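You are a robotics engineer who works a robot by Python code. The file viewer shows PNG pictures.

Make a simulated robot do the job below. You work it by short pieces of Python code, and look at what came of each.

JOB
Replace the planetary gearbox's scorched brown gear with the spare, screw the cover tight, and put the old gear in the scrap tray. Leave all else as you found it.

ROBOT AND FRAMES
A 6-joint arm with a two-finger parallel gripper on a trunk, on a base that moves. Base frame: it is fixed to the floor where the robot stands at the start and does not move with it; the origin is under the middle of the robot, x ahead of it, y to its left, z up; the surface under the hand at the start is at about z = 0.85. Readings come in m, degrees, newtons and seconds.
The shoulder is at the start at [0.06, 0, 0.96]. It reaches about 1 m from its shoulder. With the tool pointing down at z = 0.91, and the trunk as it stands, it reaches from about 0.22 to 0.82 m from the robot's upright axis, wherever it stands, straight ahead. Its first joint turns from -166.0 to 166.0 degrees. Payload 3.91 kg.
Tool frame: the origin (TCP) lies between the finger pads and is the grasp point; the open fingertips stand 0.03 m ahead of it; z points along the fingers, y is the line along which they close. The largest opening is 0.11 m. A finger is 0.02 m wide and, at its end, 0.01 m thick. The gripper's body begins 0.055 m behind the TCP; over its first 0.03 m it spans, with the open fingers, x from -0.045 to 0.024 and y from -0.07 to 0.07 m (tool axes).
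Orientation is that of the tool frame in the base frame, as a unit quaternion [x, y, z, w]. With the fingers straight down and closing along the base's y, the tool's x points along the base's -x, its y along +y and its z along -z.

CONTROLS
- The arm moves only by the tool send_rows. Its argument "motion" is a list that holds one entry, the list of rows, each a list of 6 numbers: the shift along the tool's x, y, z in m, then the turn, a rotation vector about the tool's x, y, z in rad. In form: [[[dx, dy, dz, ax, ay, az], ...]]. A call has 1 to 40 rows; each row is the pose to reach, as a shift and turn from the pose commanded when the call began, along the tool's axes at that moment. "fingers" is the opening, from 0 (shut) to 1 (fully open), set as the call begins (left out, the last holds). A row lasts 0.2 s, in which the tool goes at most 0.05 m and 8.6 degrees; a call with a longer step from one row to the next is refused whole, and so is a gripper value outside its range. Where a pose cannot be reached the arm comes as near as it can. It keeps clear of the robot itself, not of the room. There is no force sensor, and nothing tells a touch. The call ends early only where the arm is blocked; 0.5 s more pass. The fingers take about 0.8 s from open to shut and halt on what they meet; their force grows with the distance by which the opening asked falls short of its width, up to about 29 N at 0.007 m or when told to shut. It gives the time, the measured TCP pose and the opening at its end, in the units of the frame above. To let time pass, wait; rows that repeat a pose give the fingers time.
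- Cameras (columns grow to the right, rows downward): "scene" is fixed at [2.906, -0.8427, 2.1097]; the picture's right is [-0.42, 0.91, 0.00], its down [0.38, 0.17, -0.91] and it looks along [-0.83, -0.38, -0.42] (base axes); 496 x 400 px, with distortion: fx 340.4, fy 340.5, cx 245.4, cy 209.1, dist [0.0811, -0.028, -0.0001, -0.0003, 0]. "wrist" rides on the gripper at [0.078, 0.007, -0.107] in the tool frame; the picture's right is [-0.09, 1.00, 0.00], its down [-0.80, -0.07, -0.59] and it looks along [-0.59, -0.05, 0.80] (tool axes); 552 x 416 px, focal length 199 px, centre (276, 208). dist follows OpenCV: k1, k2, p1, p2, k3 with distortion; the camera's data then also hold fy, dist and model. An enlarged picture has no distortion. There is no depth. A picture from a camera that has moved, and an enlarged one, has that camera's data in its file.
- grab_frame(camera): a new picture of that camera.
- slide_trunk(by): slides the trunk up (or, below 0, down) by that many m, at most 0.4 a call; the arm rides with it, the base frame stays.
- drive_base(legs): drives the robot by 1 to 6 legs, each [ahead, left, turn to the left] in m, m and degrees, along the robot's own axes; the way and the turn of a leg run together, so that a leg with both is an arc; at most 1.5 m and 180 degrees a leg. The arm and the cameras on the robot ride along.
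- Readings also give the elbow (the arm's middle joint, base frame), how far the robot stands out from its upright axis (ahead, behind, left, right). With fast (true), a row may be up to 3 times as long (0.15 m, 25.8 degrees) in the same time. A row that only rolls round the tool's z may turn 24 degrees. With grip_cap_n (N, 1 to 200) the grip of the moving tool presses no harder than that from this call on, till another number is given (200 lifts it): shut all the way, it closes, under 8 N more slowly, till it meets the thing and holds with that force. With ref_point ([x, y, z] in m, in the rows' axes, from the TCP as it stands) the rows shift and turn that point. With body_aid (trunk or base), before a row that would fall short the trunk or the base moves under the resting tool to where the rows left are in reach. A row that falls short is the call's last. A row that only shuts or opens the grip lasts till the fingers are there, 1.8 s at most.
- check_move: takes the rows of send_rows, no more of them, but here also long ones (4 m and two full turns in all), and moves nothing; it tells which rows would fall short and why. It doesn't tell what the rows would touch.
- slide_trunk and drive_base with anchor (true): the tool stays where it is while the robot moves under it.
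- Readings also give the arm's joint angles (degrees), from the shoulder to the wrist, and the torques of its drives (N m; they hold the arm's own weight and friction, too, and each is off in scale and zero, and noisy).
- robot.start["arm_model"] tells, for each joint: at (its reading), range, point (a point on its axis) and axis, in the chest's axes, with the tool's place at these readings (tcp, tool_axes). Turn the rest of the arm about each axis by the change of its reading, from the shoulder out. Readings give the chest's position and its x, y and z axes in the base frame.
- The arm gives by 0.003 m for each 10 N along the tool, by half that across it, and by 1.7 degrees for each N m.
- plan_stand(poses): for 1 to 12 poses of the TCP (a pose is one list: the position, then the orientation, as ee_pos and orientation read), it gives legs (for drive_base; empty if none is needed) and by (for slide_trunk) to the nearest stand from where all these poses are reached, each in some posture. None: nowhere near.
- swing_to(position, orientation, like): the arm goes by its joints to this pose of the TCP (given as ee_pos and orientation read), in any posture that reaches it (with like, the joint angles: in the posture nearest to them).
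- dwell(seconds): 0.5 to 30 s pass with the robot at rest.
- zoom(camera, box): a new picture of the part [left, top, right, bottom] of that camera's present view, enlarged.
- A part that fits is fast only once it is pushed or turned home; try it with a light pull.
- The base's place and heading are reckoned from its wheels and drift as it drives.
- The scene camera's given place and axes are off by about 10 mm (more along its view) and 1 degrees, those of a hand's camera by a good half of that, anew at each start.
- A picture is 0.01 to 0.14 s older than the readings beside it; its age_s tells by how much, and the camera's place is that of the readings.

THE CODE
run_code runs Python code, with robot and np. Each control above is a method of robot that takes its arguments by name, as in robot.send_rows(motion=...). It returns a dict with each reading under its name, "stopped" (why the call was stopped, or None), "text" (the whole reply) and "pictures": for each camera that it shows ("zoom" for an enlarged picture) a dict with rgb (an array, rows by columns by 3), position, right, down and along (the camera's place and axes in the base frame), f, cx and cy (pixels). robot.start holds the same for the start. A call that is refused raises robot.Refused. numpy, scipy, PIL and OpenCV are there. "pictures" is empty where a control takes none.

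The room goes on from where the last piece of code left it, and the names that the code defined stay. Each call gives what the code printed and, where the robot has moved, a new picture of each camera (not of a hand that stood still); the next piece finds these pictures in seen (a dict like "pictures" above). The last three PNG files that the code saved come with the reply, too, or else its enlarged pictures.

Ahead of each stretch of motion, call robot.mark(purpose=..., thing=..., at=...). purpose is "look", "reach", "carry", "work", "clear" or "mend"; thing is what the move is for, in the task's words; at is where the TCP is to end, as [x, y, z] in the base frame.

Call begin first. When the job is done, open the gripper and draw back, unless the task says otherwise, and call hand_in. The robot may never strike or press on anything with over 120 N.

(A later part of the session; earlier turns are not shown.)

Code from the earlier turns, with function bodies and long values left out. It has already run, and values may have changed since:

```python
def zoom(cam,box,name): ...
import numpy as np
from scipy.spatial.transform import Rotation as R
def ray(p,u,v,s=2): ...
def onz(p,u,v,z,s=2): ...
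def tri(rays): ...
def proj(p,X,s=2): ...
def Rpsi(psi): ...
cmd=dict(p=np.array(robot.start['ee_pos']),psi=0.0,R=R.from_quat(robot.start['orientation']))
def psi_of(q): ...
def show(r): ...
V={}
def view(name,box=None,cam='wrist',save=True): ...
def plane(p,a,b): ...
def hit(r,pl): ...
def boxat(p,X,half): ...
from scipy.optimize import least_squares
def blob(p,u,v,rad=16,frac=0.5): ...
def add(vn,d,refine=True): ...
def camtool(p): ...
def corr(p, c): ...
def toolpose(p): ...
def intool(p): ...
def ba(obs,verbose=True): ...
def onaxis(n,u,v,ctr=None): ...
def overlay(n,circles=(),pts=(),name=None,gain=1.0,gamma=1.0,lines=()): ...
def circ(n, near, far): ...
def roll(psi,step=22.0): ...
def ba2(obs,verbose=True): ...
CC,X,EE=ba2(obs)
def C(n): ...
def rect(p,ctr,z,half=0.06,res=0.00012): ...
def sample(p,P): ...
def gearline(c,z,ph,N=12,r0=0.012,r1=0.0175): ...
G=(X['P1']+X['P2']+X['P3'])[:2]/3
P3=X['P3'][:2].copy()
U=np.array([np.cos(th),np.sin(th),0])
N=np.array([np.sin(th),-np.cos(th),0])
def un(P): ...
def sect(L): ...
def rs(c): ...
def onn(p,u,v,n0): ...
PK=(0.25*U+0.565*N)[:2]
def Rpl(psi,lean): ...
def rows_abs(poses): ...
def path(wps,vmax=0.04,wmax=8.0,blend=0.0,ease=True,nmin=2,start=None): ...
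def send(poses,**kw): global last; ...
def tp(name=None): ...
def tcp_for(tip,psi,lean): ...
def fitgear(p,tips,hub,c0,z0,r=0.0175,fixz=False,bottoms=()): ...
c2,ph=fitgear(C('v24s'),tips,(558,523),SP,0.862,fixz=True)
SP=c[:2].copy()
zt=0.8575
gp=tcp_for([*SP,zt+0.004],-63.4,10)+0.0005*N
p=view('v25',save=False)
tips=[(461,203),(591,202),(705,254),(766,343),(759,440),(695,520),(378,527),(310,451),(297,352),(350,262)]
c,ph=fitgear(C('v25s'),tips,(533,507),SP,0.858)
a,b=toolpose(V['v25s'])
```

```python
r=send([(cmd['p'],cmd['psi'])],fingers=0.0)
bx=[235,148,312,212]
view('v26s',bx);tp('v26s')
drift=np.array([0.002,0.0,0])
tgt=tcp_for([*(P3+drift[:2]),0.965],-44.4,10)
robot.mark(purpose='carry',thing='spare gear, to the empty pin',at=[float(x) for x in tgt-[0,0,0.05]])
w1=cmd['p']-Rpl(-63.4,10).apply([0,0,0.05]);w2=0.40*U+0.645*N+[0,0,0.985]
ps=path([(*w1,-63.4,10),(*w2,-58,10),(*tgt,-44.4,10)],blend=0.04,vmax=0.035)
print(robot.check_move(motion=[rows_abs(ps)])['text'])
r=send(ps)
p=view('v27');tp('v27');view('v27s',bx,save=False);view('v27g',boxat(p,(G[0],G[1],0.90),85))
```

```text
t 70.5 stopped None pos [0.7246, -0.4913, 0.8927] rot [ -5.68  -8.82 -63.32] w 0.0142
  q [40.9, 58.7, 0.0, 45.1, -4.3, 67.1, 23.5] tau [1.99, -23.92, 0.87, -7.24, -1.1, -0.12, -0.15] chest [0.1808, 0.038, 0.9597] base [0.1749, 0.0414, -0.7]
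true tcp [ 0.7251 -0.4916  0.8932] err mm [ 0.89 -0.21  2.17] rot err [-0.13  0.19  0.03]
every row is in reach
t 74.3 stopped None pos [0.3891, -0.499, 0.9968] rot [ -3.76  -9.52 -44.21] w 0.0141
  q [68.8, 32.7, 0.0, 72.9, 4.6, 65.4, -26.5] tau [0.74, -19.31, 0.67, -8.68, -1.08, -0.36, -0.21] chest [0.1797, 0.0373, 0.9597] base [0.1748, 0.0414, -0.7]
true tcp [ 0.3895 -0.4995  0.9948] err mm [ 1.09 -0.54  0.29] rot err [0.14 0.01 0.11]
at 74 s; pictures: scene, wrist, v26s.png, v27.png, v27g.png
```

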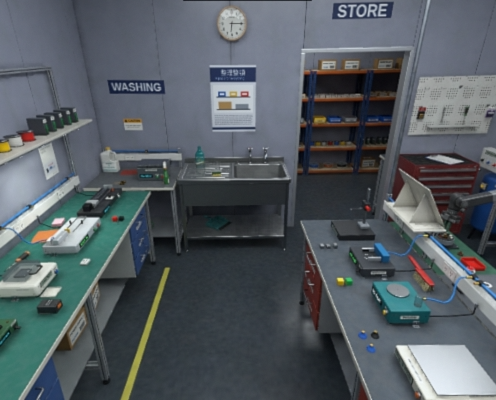

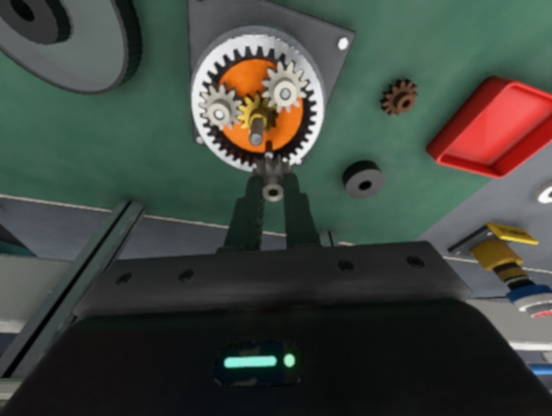

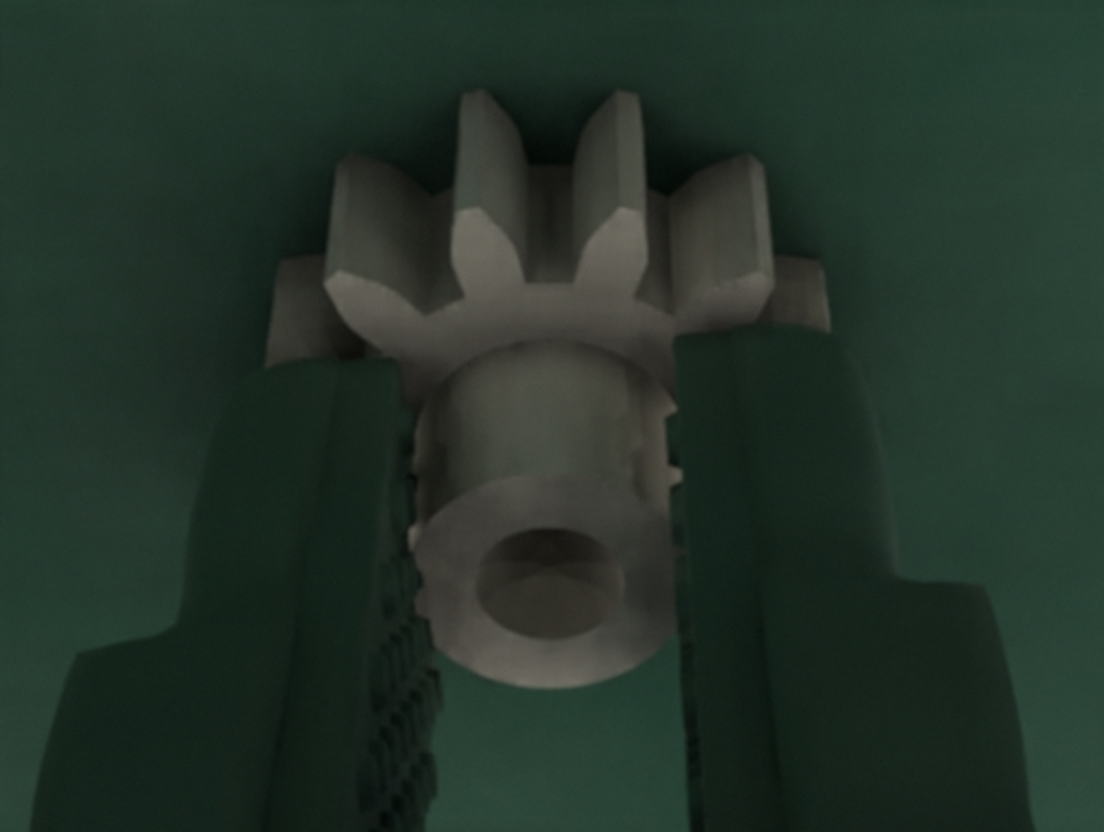

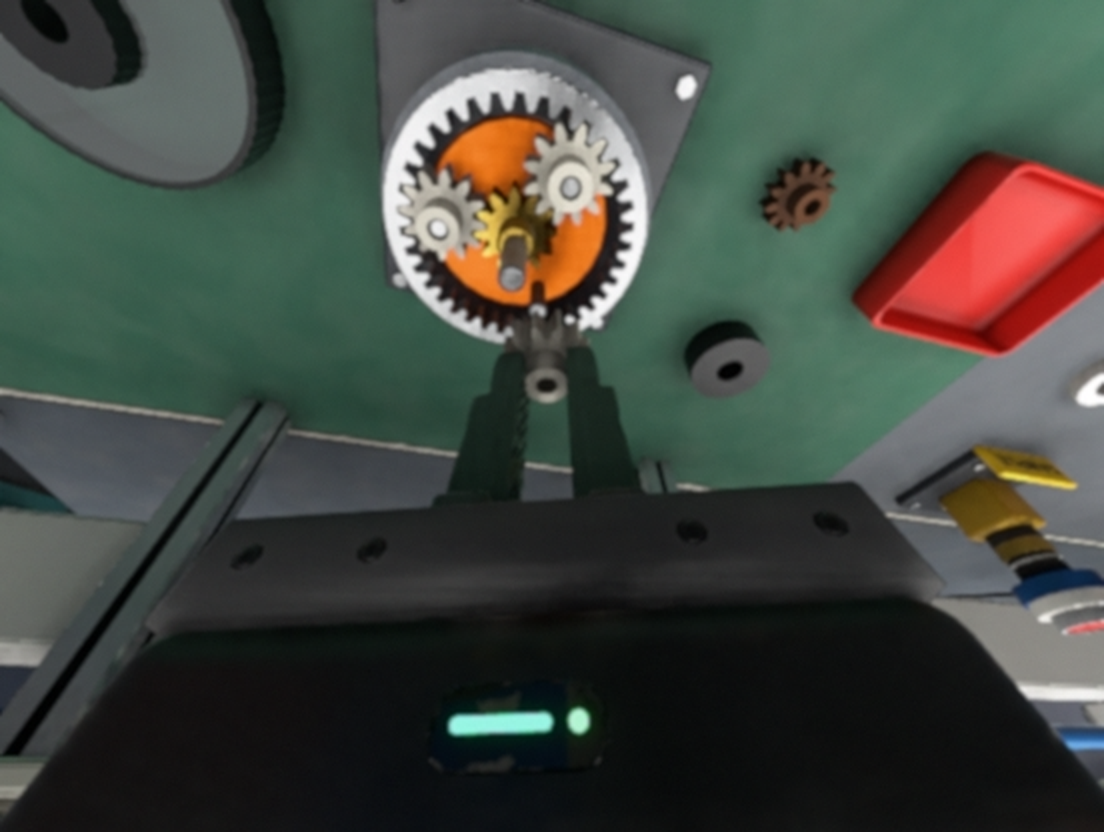

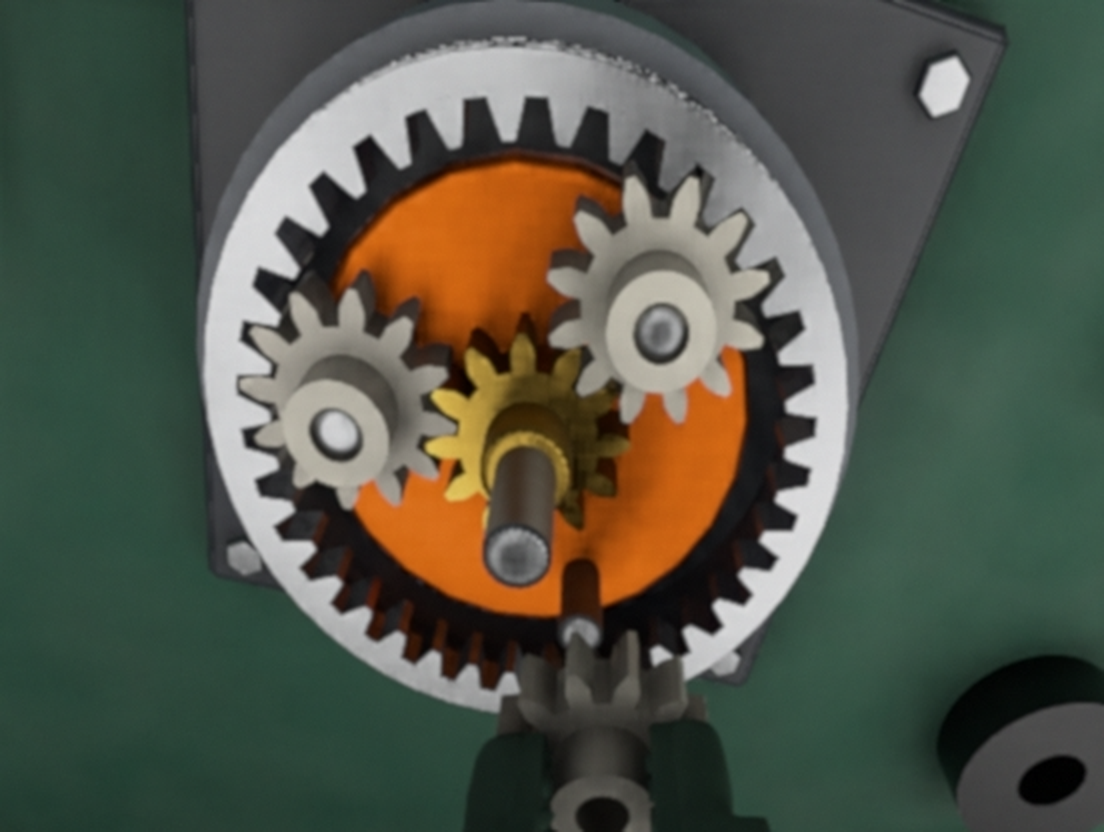

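```python
overlay('v27s',gamma=0.7);view('v27p',[240,115,305,175]);overlay('v27p',gamma=0.7)
```

```text
at 74 s; pictures: v27s_o.png, v27p.png, v27p_o.png
```

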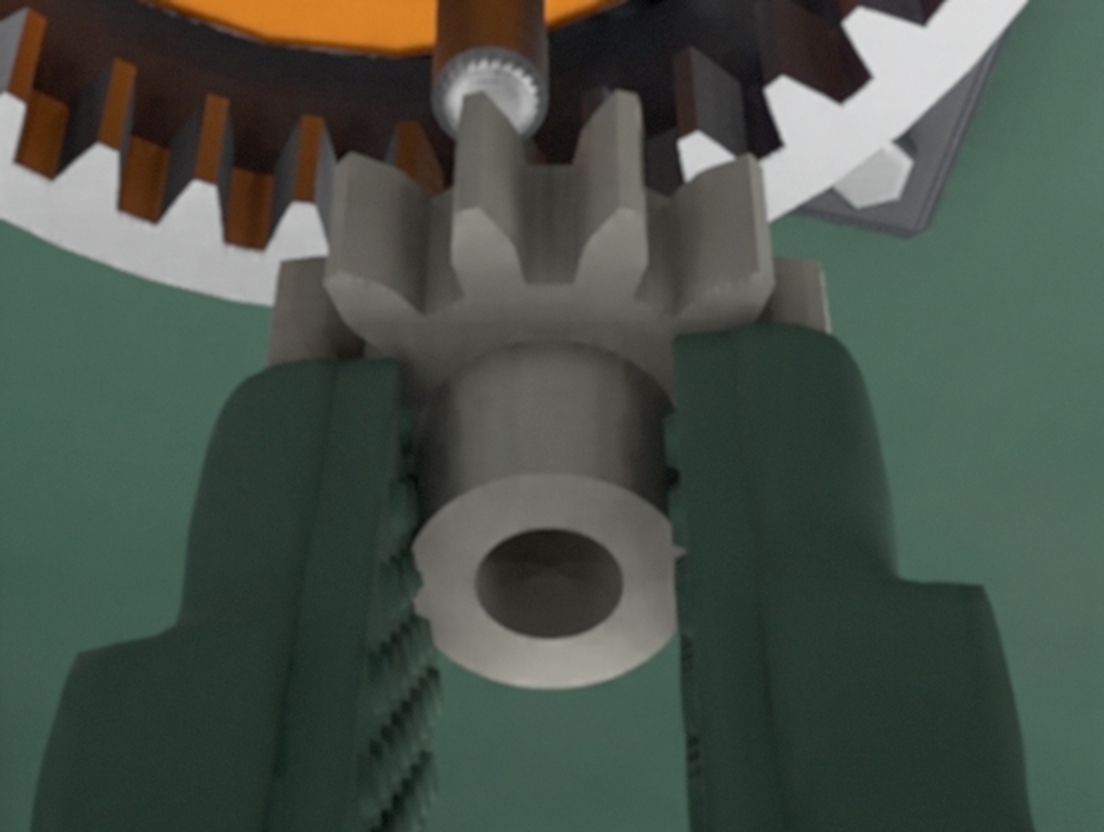

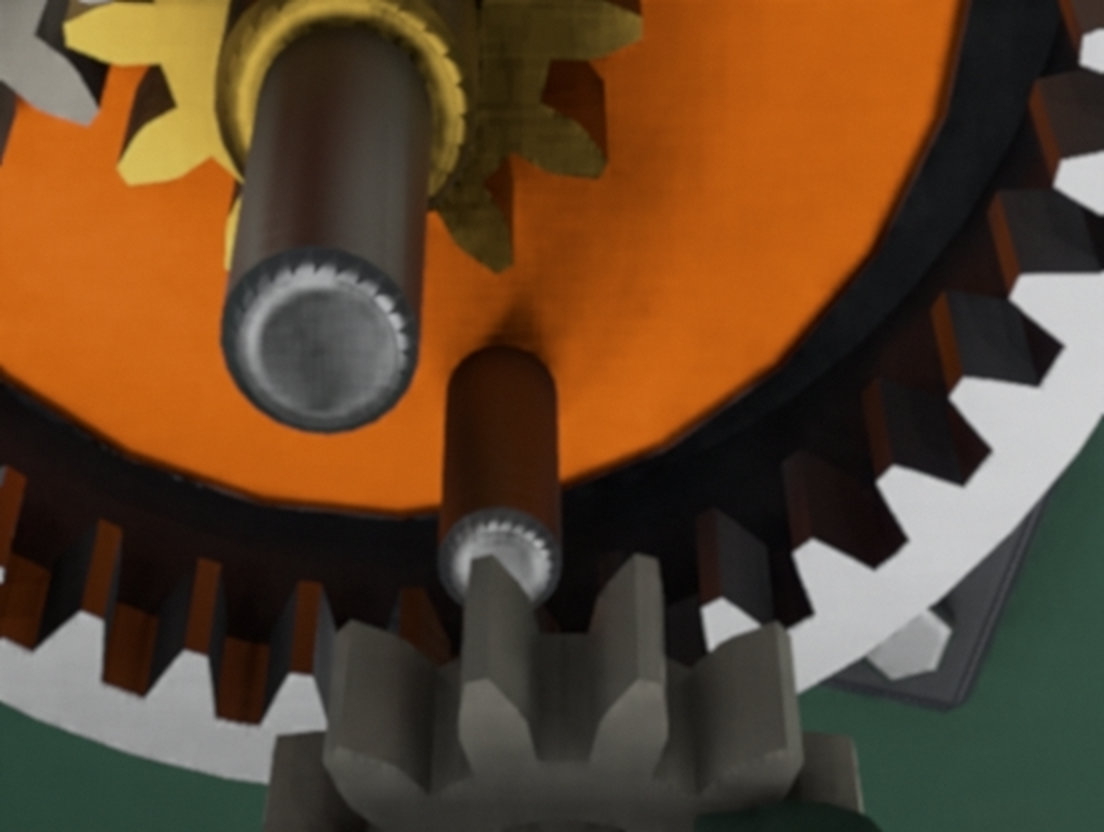

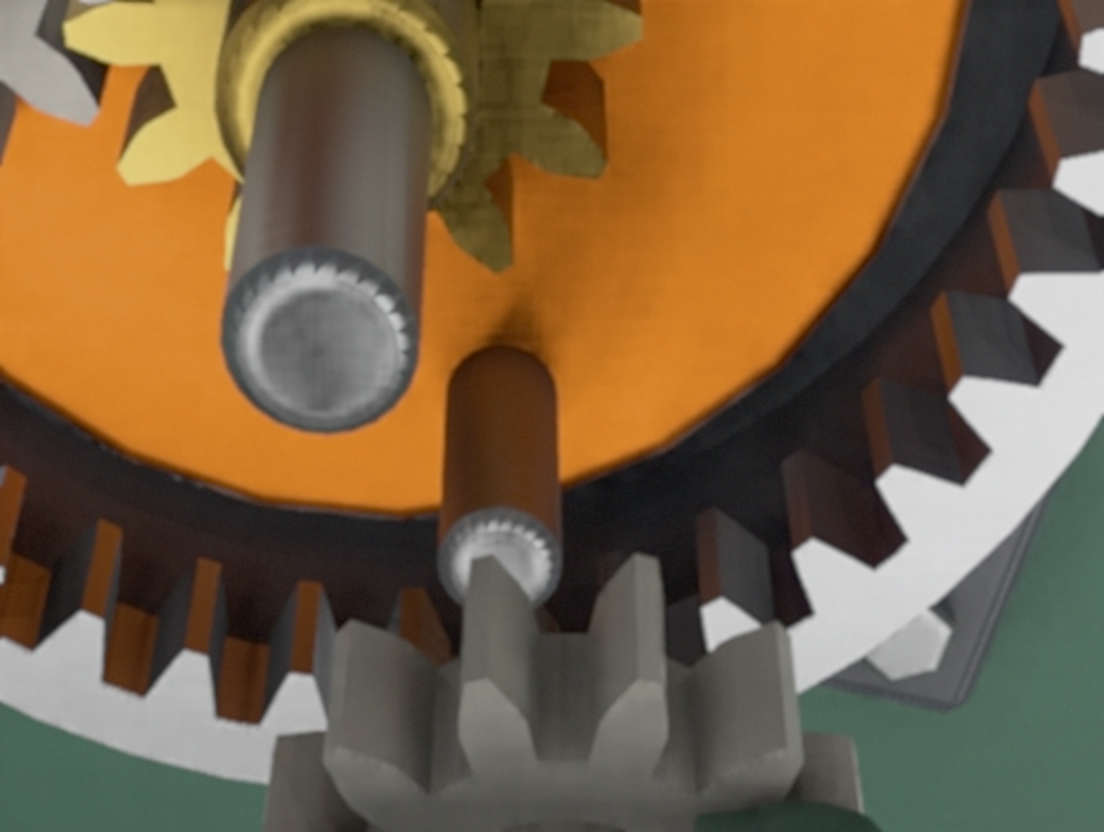

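```python
def projN(p,P):
    D=P-p['position'];w=D@p['along'];return np.stack([p['cx']+p['f']*(D@p['right'])/w,p['cy']+p['f']*(D@p['down'])/w],-1)
def ringpts(x,shape):
    cx,cy,z,ph=x;rt,rr,wt,wr,ro=shape;P=[];Nn=[]
    for k in range(36):
        a=np.radians(ph+10*k);e=np.array([np.cos(a),np.sin(a),0]);t=np.array([-np.sin(a),np.cos(a),0])
        # a = middle of a gap; normals point from dark to white
        P.append(rr*e);Nn.append(e)
        for s in (-1,1):
            A=rr*e+s*wr*t;B=rt*e+s*wt*t;d=(B-A)/np.linalg.norm(B-A);n=np.cross([0,0,1],d);n*=np.sign(n@t*s)
            for f in (0.3,0.6): P.append(A+(B-A)*f);Nn.append(n)
        a2=a+np.radians(5);e2=np.array([np.cos(a2),np.sin(a2),0]);P.append(rt*e2);Nn.append(e2)
    return np.array(P)+[cx,cy,z],np.array(Nn)
def edges(p,P,Nn,w=0.0012):
    s=np.linspace(-w,w,25);I=sample(p,P[:,None,:]+Nn[:,None,:]*s[None,:,None]).min(-1)
    lo=I[:,:4].mean(1);hi=I[:,-4:].mean(1);uv=projN(p,P);h,wd=p['rgb'].shape[:2]
    ok=(hi>130)&(lo<0.5*hi)&(uv[:,0]>8)&(uv[:,0]<wd-8)&(uv[:,1]>8)&(uv[:,1]<h-8)
    fr=np.clip((I-lo[:,None])/np.maximum(hi-lo,1)[:,None],0,1);off=w-fr.mean(1)*2*w*25/24+w/24
    return projN(p,P+Nn*off[:,None]),ok
def fitring(p,x0,shape,fitshape=False,fixz=False,iters=(0.0014,0.001,0.0008,0.0008)):
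    x=np.array(x0,float);shape=np.array(shape,float)
    for w in iters:
        P,Nn=ringpts(x,shape);uv,ok=edges(p,P,Nn,w)
        n2=projN(p,P+Nn*1e-4)-projN(p,P);t2=projN(p,P+np.cross(Nn,[0,0,1])*1e-4)-projN(p,P);m=np.c_[-t2[:,1],t2[:,0]];m/=np.linalg.norm(m,axis=1)[:,None]
        def res(y):
            xx=np.r_[y[:3],y[3]*1000];sh=np.r_[y[4:8],shape[4]] if fitshape else shape
            if fixz: xx[2]=x0[2]
            return ((projN(p,ringpts(xx,sh)[0])-uv)*m).sum(1)[ok]
        y0=np.r_[x[:3],x[3]/1000];y0=np.r_[y0,shape[:4]] if fitshape else y0
        s=least_squares(res,y0,x_scale=0.001,loss='soft_l1',f_scale=0.4);x=np.r_[s.x[:3],s.x[3]*1000]
        if fixz: x[2]=x0[2]
        if fitshape: shape=np.r_[s.x[4:8],shape[4]]
    print('ring',x,'n',ok.sum(),'med res px',np.median(abs(s.fun)).round(2),shape if fitshape else '');return x,shape
SH=[0.0428,0.048,0.003,0.0013,0.0535]
x17,SH=fitring(C('v17g'),[*G,0.9125,6.5],SH,fitshape=True,fixz=True)
x17w,_=fitring(C('v17w'),x17,SH)
x20,_=fitring(C('v20w'),x17,SH)
p=C('v27g')
g0=onz(p,517,556,0.9527)[:2];print('shaft',g0,'P1',onz(p,336,434,0.9245)-X['P1'],'P2',onz(p,661,331,0.9245)-X['P2'],'B2',onz(p,945,85,0.8637)-X['B2'])
x27,_=fitring(p,[*g0,0.9125,x17[3]],SH,iters=(0.0018,0.0014,0.001,0.0008,0.0008))
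overlay('v27g',pts=[(q,'red') for q in ringpts(x27,SH)[0][::6]])
```

```text
ring [ 0.3653 -0.4866  0.9125  6.7493] n 178 med res px 0.13 [0.0434 0.0484 0.0028 0.0015 0.0535]
ring [ 0.3649 -0.4871  0.9118  6.8406] n 200 med res px 0.1 
ring [ 0.3671 -0.4869  0.9122  6.6943] n 160 med res px 0.12 
shaft [ 0.3637 -0.487 ] P1 [-0.0005 -0.0017  0.0002] P2 [-0.0006 -0.0016  0.0003] B2 [ 0.0001 -0.0019 -0.    ]
ring [ 0.3657 -0.4891  0.9114  6.5632] n 174 med res px 0.12
at 74 s; pictures: v27g_o.png
```

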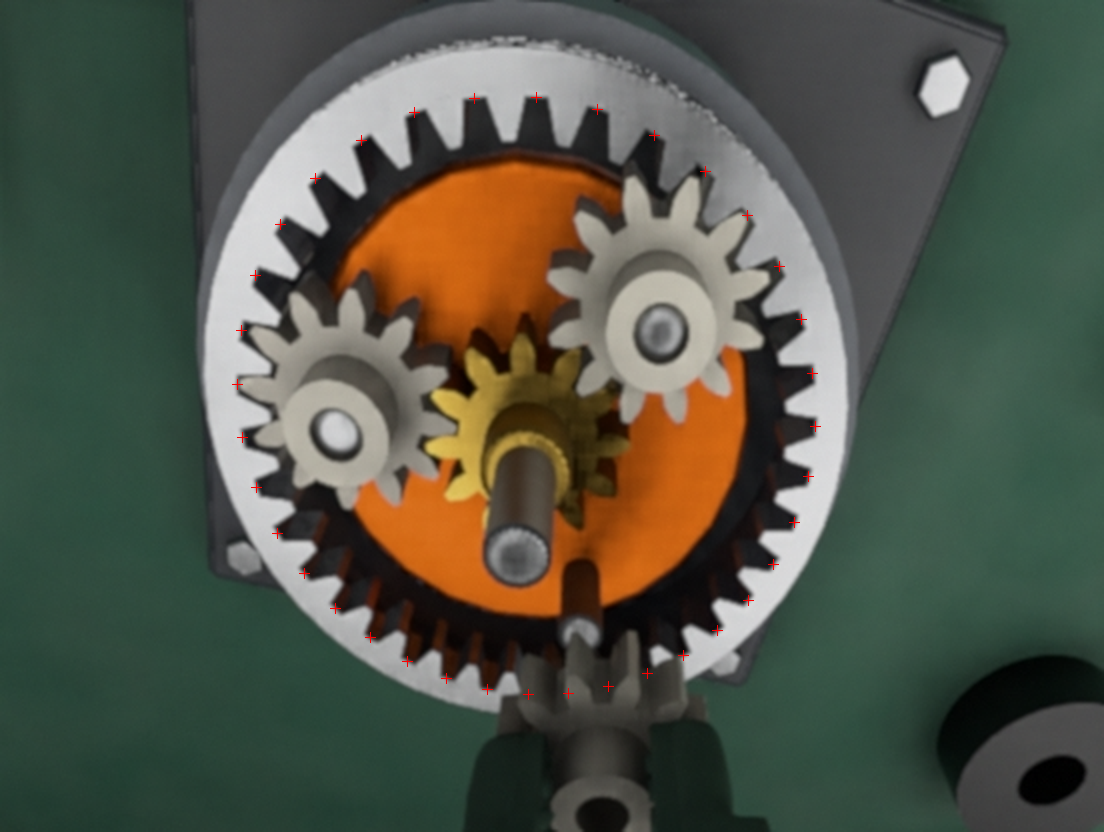

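```python
p=C('v27s');a,b=toolpose(V['v27s'])
tt=[(333,275),(471,209),(626,209),(765,275)];tb=[(348,155),(473,91),(626,90),(755,157)]
hole=[(476,582),(623,582),(549,528),(549,638)]
def heldfit(p,tt,tb,hubc,holew,hubv,c0,free_tilt=True):
    T=np.array([onz(p,*uv,c0[2])[:2] for uv in tt]);ang=np.degrees(np.arctan2(*(T-c0[:2]).T[::-1]))
    ph0=np.degrees(np.angle(np.exp(1j*np.radians(ang*12)).sum()))/12;k=np.round((ang-ph0)/30)
    t=np.radians(np.arange(0,360,2));circ=np.c_[np.cos(t),np.sin(t),0*t]
    def res(x):
        Rg=R.from_rotvec([x[4],x[5],0]);A=np.radians(x[3]*100+30*k);e=[]
        for dz,L in ((0,tt),(-0.012,tb)):
            for t_,uv in zip(A,L): e+=list(proj(p,x[:3]+Rg.apply([0.0175*np.cos(t_),0.0175*np.sin(t_),dz]))-uv)
        H=(projN(p,x[:3]+Rg.apply(circ*0.00415+[0,0,0.012]))+.5)*2-.5;Hb=(projN(p,x[:3]+Rg.apply(circ*0.008+[0,0,0.012]))+.5)*2-.5
        e+=[(H[:,0].min()+H[:,0].max())/2-hubc[0],(H[:,1].min()+H[:,1].max())/2-hubc[1],Hb[:,1].min()-hubv[0],Hb[:,1].max()-hubv[1]]
        return np.r_[e,x[4:6]*(30 if free_tilt else 1e5)]
    s=least_squares(res,np.r_[c0,ph0/100,0,0],x_scale=0.001)
    print('held: teeth top',s.x[:3],'phase',round(s.x[3]*100%30,2),'tilt',np.degrees(s.x[4:6]),'res',s.fun.round(1));return s.x
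hx=heldfit(p,tt,tb,(549.5,583),147,(474,689),a+b.apply([0.001,0,0.0335]))
hx0=heldfit(p,tt,tb,(549.5,583),147,(474,689),a+b.apply([0.001,0,0.0335]),False)
print('in tool',b.inv().apply(hx[:3]-a),b.inv().apply(hx0[:3]-a))
# same fit on the picture before the grip, where the gear stood flat on the mat
a5,b5=toolpose(V['v25s'])
heldfit(C('v25s'),[(350,262),(461,203),(591,202),(705,254)],[(365,162),(463,108),(588,105),(693,155)],(533,507),120,(417,593),c)
pp=C('v27p')
for z in (0.921,0.922,0.923,0.924): print(z,'pin top',onz(pp,501,560,z),'dia',np.linalg.norm(onz(pp,440,560,z)-onz(pp,562,560,z)))
for z in (0.898,0.899,0.9,0.901):
    e=onz(pp,503,345,z);d=e-pp['position'];d[2]=0;d/=np.linalg.norm(d);print(z,'pin base',e+0.0036*d,'dia',np.linalg.norm(onz(pp,447,392,z)-onz(pp,556,392,z)))
print('shaft',[onz(pp,320,340,z) for z in (0.949,0.950,0.951,0.952)])
```

```text
held: teeth top [ 0.3938 -0.5038  0.959 ] phase 25.89 tilt [ 1.4181 -0.3022] res [-2.7  1.8 -4.6  0.1  4.3  0.1  2.9  2.  -4.2  2.5 -0.2 -0.1  1.7  1.
  3.   0.7 -0.3 -1.7 -0.3 -6.2  0.7 -0.2]
held: teeth top [ 0.3935 -0.5037  0.9595] phase 24.99 tilt [ 0. -0.] res [-2.3  0.9 -2.1 -1.7  7.  -1.3  4.3  1.6 -7.6  3.8 -1.9  0.7  0.1  2.3
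  0.1  3.   1.9 -1.9 -2.4 -4.5  0.  -0. ]
in tool [ 0.0002 -0.0001  0.0363] [ 0.0004 -0.0002  0.0358]
held: teeth top [ 0.7271 -0.4969  0.8576] phase 7.86 tilt [ 0.86   -0.1376] res [-0.4 -0.3 -2.2  1.2  1.3 -0.8  1.   0.  -5.1  2.5  0.2 -0.1  1.3  0.1
  4.   2.  -0.2 -1.2  1.4 -4.8  0.5 -0.1]
0.921 pin top [ 0.3903 -0.5054  0.921 ] dia 0.007999595752901222
0.922 pin top [ 0.3899 -0.505   0.922 ] dia 0.007949819513176495
0.923 pin top [ 0.3895 -0.5045  0.923 ] dia 0.007900043273451812
0.924 pin top [ 0.3891 -0.504   0.924 ] dia 0.007850267033727128
0.898 pin base [ 0.3905 -0.5057  0.898 ] dia 0.00778752368391303
0.899 pin base [ 0.3901 -0.5053  0.899 ] dia 0.007745133635649676
0.9 pin base [ 0.3898 -0.5049  0.9   ] dia 0.007702743587386208
0.901 pin base [ 0.3895 -0.5045  0.901 ] dia 0.007660353539122854
shaft [array([ 0.3647, -0.4886,  0.949 ]), array([ 0.3644, -0.4881,  0.95  ]), array([ 0.3641, -0.4877,  0.951 ]), array([ 0.3639, -0.4873,  0.952 ])]
at 74 s; pictures: none, as the robot has not moved
```

```python
Gs=np.array([0.3653,-0.4887])
for uv in [(499,270),(603,172),(642,33),(122,176),(66,33)]:
    q=onz(pp,*uv,0.9114)[:2]-Gs;print(np.degrees(np.arctan2(q[1],q[0])).round(1),np.linalg.norm(q).round(4))
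a,b=toolpose(V['v27s']);HG=b.inv().apply((hx[:3]+hx0[:3])/2-a);print(HG)
def shift_gear(dxyz,dpsi):
    # new TCP command that moves the held gear's centre by dxyz and turns it by dpsi about the vertical
    g=cmd['p']+cmd['R'].apply(HG)+np.array(dxyz);psi=cmd['psi']+dpsi
    return (*(g-Rpl(psi,cmd['lean']).apply(HG)),psi,cmd['lean'])
robot.mark(purpose='carry',thing='spare gear, onto the empty pin',at=[0.386,-0.501,0.947])
r=send(path([shift_gear([-0.0036,-0.0014,-0.0195],1.7)],vmax=0.008))
p=view('v28',save=False);tp('v28');view('v28s',bx);view('v28g',boxat(p,(*Gs,0.91),85))
x28,_=fitring(C('v28g'),x27,SH,iters=(0.0018,0.0014,0.001,0.0008,0.0008))
a,b=toolpose(V['v28g']);g=a+b.apply(HG);PR=np.array([0.3901,-0.5052,0.9114])-x27[:3]
print('gear - seat (mm)',(g-x28[:3]-PR)*1000)
```

```text
-18.7 0.016
14.0 0.0166
44.1 0.0172
-112.8 0.017
-143.1 0.0175
[ 0.0003 -0.0002  0.0361]
t 75.4 stopped None pos [0.384, -0.5009, 0.9751] rot [ -3.52  -9.52 -42.77] w 0.0141
  q [69.6, 34.1, 0.0, 74.3, 5.1, 62.9, -29.1] tau [1.25, -19.56, 0.64, -8.33, -0.94, -0.32, -0.22] chest [0.1797, 0.0372, 0.9597] base [0.1748, 0.0414, -0.7]
true tcp [ 0.3842 -0.5012  0.9749] err mm [-0.52 -0.72 -0.1 ] rot err [ 0.13  0.03 -0.14]
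ring [ 0.3656 -0.4888  0.9129  6.5927] n 155 med res px 0.1 
gear - seat (mm) [-1.5116 -0.3664 26.4785]
at 75 s; pictures: scene, wrist, v28s.png, v28g.png
```

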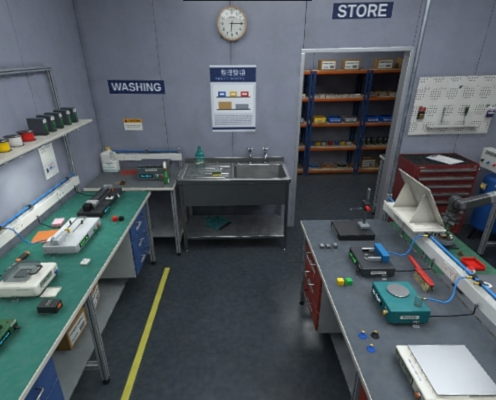

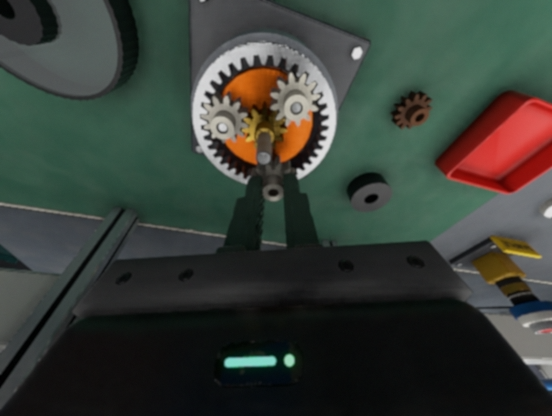

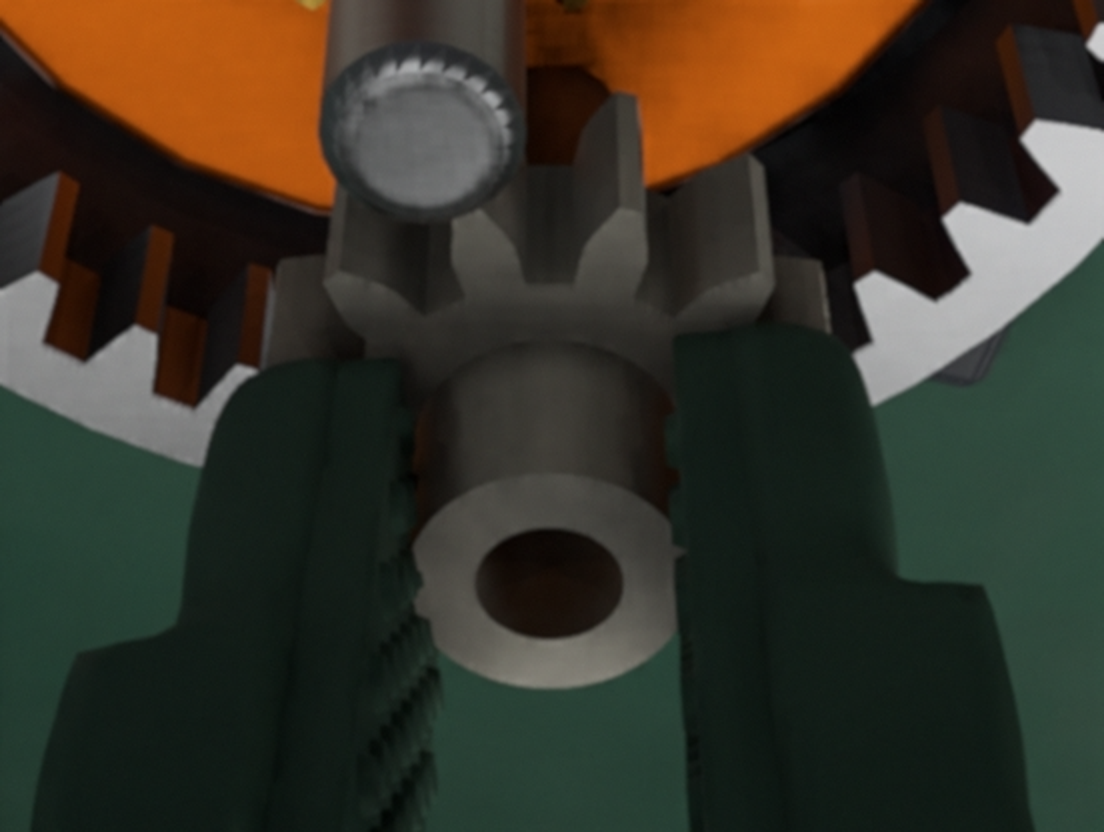

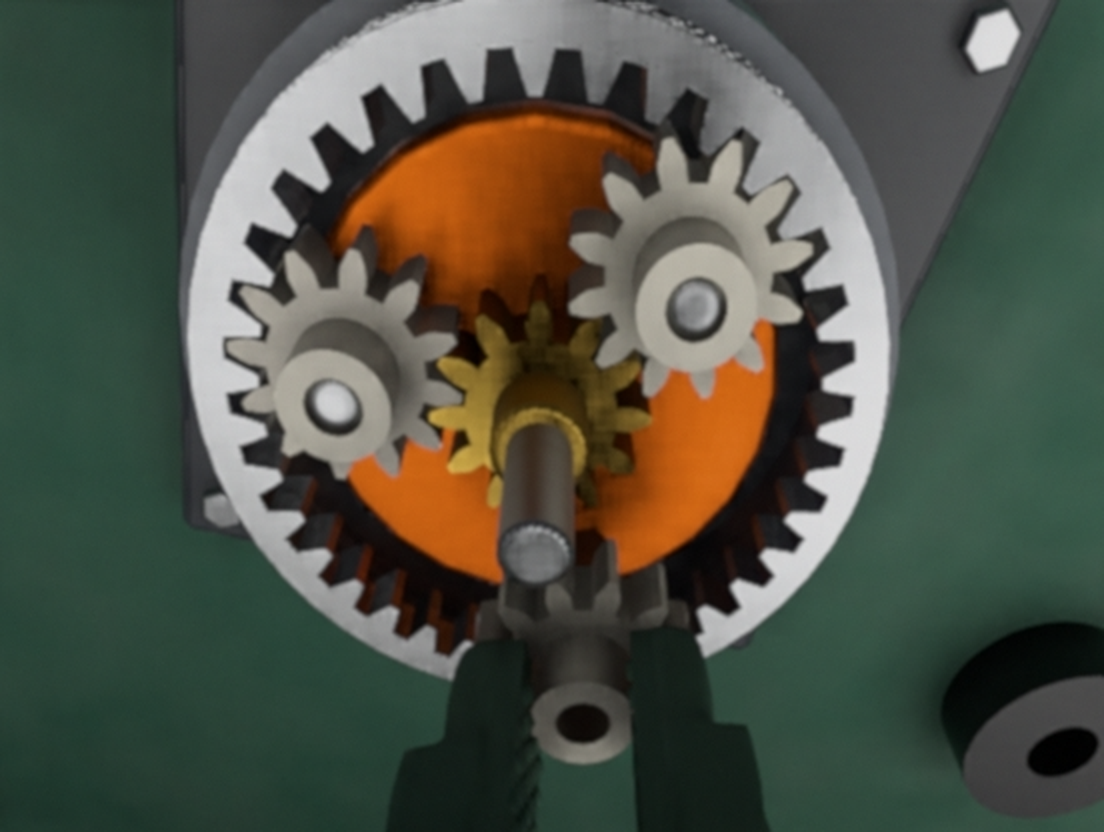

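```python
def check(n,xprev):
    p=view(n,save=False);tp(n);view(n+'s',bx);view(n+'g',boxat(p,(*Gs,0.91),88))
    x,_=fitring(C(n+'g'),xprev,SH,iters=(0.0018,0.0014,0.001,0.0008,0.0008))
    a,b=toolpose(V[n+'g']);g=a+b.apply(HG);e=(g-x[:3]-PR);print('gear - seat (mm)',e*1000);return x,e
r=send(path([shift_gear([0.0015,0.0004,-0.0015],0.1)],nmin=2))
x29,e=check('v29',x28)
```

```text
t 76.2 stopped None pos [0.386, -0.5005, 0.9741] rot [ -3.52  -9.52 -42.77] w 0.0141
  q [69.3, 34.2, 0.0, 74.3, 5.1, 62.7, -28.8] tau [1.1, -19.18, 0.73, -8.34, -0.94, -0.34, -0.27] chest [0.1797, 0.0372, 0.9597] base [0.1748, 0.0414, -0.7]
true tcp [ 0.3876 -0.5012  0.9726] err mm [ 1.45 -1.05 -0.92] rot err [ 0.13 -0.05 -0.28]
ring [ 0.3671 -0.489   0.9114  6.5832] n 155 med res px 0.11 
gear - seat (mm) [ 0.4865 -0.1152 25.6586]
at 76 s; pictures: scene, wrist, v29s.png, v29g.png
```

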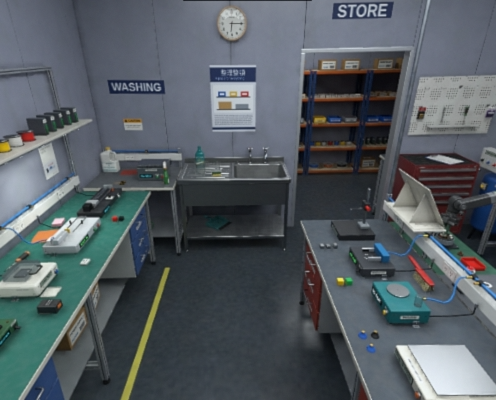

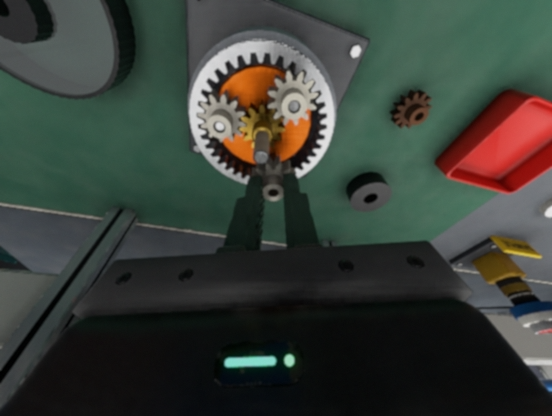

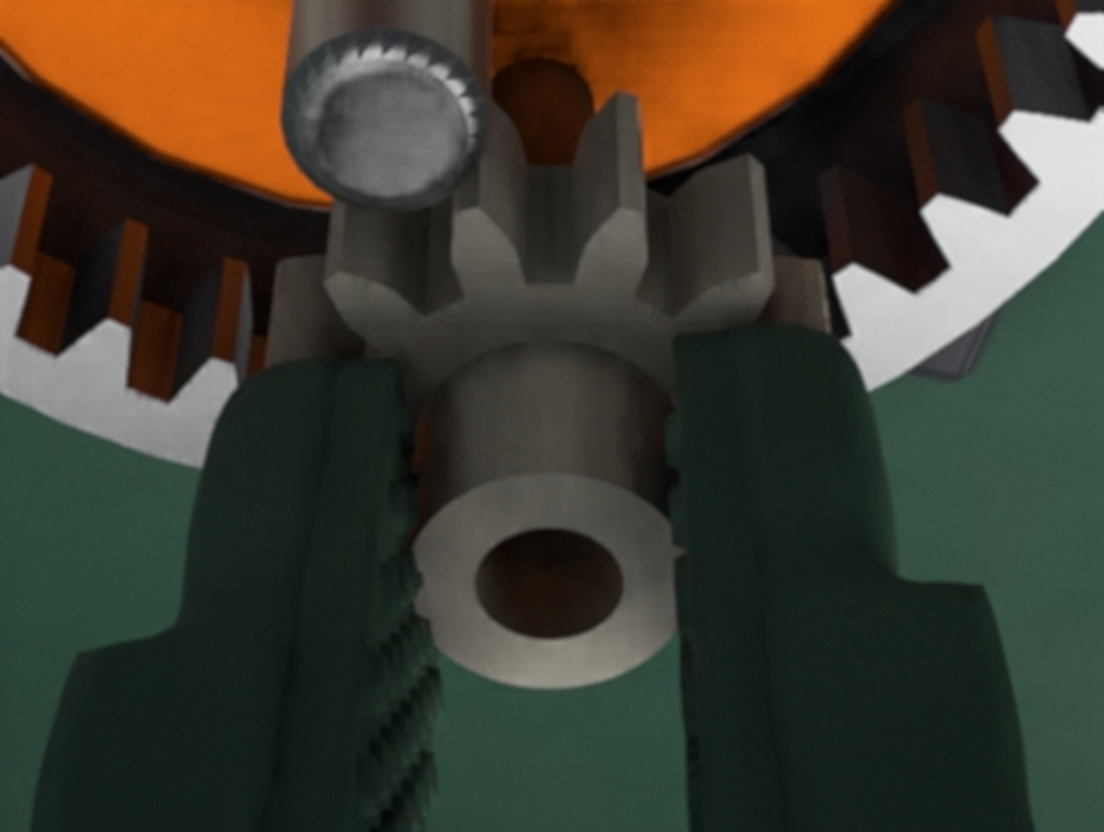

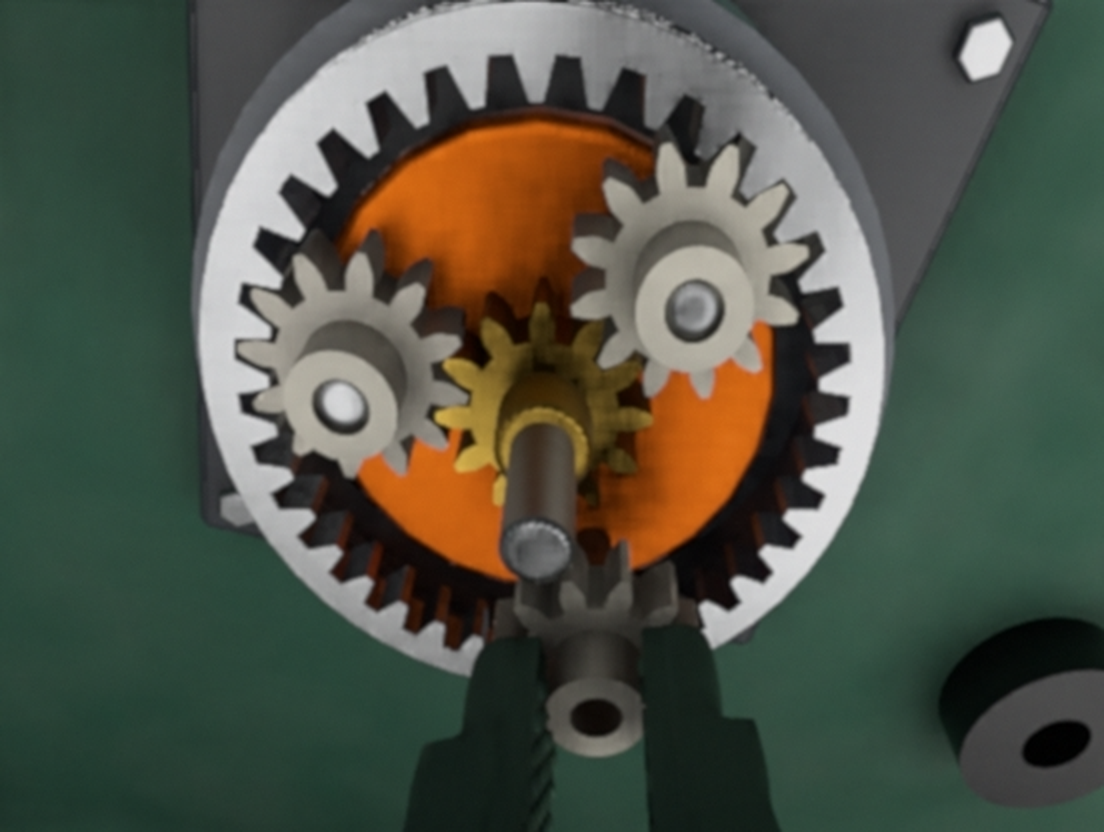

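```python
r=send(path([shift_gear([-0.0003,0.0001,-0.009],0.1)],vmax=0.003))
x30,e=check('v30',x29)
```

```text
t 77.5 stopped None pos [0.3869, -0.4996, 0.9662] rot [ -3.52  -9.51 -42.26] w 0.0141
  q [69.3, 34.6, 0.0, 75.0, 5.2, 61.6, -29.5] tau [1.95, -18.86, 0.76, -8.03, -1.04, -0.31, -0.23] chest [0.1797, 0.0373, 0.9597] base [0.1748, 0.0414, -0.7]
true tcp [ 0.3864 -0.4997  0.9643] err mm [ 0.57  0.37 -0.23] rot err [0.12 0.06 0.18]
ring [ 0.3653 -0.4882  0.9116  6.6365] n 148 med res px 0.1 
gear - seat (mm) [ 1.0477  0.6149 17.1569]
at 77 s; pictures: scene, wrist, v30s.png, v30g.png
```

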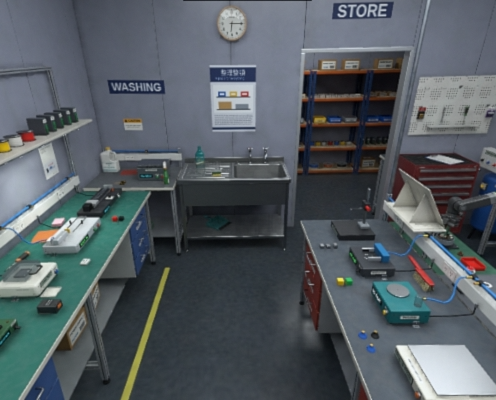

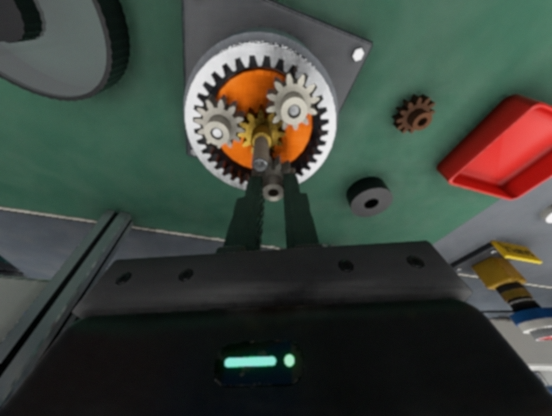

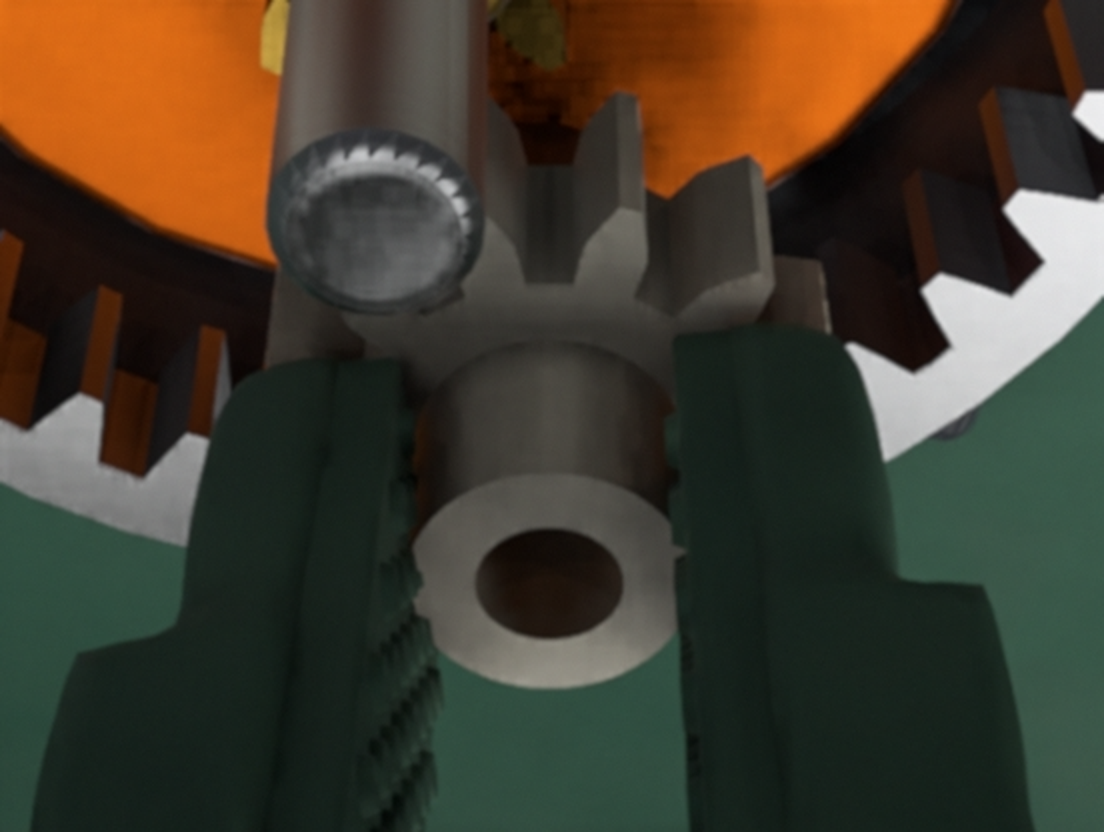

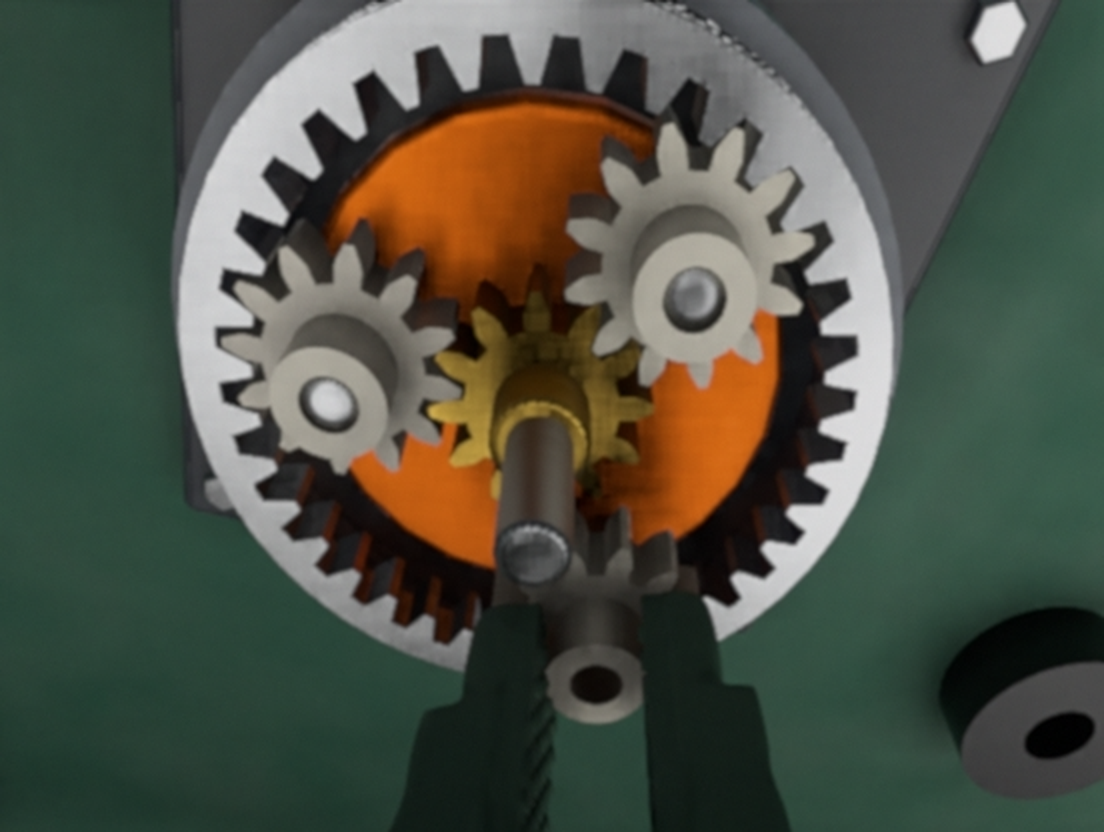

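```python
def phase_ring(p,c,z,r=0.0158,mask=None,chan=lambda I:I.min(-1)):
    t=np.radians(np.arange(0,360,0.5));I=chan(sample(p,np.c_[c[0]+r*np.cos(t),c[1]+r*np.sin(t),np.full_like(t,z)]))
    w=np.ones_like(t) if mask is None else mask(np.degrees(t))
    I=(I-np.average(I,weights=w))*w;return np.degrees(np.angle((I*np.exp(12j*t)).sum()))/12%30
for n,x,h1,h2 in (('v27g',x27,(336,434),(661,331)),('v29g',x29,(341,407),(696,311)),('v30g',x30,(329,403),(695,299))):
    p=C(n);z=x[2]+0.012;A=onz(p,*h1,z)[:2];B=onz(p,*h2,z)[:2];d=B-A
    th_=np.degrees(np.arctan2(d[1],d[0]))-90
    print(n,'carrier',th_.round(2),'ring gap',x[3].round(2)-40,'P1 ph',phase_ring(p,A,x[2]).round(2),'P2 ph',phase_ring(p,B,x[2]).round(2),'sep',np.linalg.norm(d),
      'sun',phase_ring(p,x[:2]+[-0.0004,0.0004],x[2],chan=lambda I:I[...,1]/(I[...,0]+5),mask=lambda a:((a>110)&(a<170))*1.).round(2))
p=C('v30s');a,b=toolpose(V['v30s']);heldfit(p,tt,tb,(549.5,583),147,(474,689),a+b.apply(HG),False)
q=onz(p,553,68,x30[2])[:2]-x30[:2]+[0.0004,-0.0004];print('sun tip',np.degrees(np.arctan2(q[1],q[0])))
```

```text
v27g carrier -33.32 ring gap -33.44 P1 ph 27.32 P2 ph 25.52 sep 0.05234441489924818 sun 11.93
v29g carrier -33.56 ring gap -33.42 P1 ph 27.28 P2 ph 25.33 sep 0.052421496110386955 sun 12.16
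v30g carrier -32.05 ring gap -33.36 P1 ph 29.55 P2 ph 24.85 sep 0.05201294412500463 sun 12.46
held: teeth top [ 0.3906 -0.5037  0.9289] phase 27.0 tilt [ 0. -0.] res [-2.3  0.9 -2.2 -1.7  6.9 -1.3  4.2  1.6 -7.5  3.9 -1.9  0.7  0.2  2.3
  0.3  3.   1.8 -1.9 -2.4 -4.5  0.  -0. ]
sun tip -15.25897835479258
at 77 s; pictures: none, as the robot has not moved
```

```python
robot.mark(purpose='work',thing='mesh the spare gear and seat it',at=[0.385,-0.5,0.947])
w1=shift_gear([-0.0008,-0.0006,-0.003],-0.3);w2=shift_gear([-0.0009,-0.0007,-0.009],-0.3)
r=send(path([w1,w2],vmax=0.0025))
x31,e=check('v31',x30)
```

```text
t 78.8 stopped None pos [0.3855, -0.4994, 0.9573] rot [ -3.52  -9.75 -42.76] w 0.0141
  q [69.5, 35.1, 0.0, 75.7, 5.4, 60.3, -29.3] tau [2.19, -18.84, 0.35, -6.98, -1.21, 0.28, -0.2] chest [0.1799, 0.0371, 0.9597] base [0.1749, 0.0414, -0.7]
true tcp [ 0.3858 -0.5004  0.956 ] err mm [0.82 0.26 0.41] rot err [ 0.02 -0.22  0.  ]
ring [ 0.3658 -0.4882  0.9117  6.6376] n 136 med res px 0.11 
gear - seat (mm) [ 0.0559 -0.2801  8.747 ]
at 79 s; pictures: scene, wrist, v31s.png, v31g.png
```

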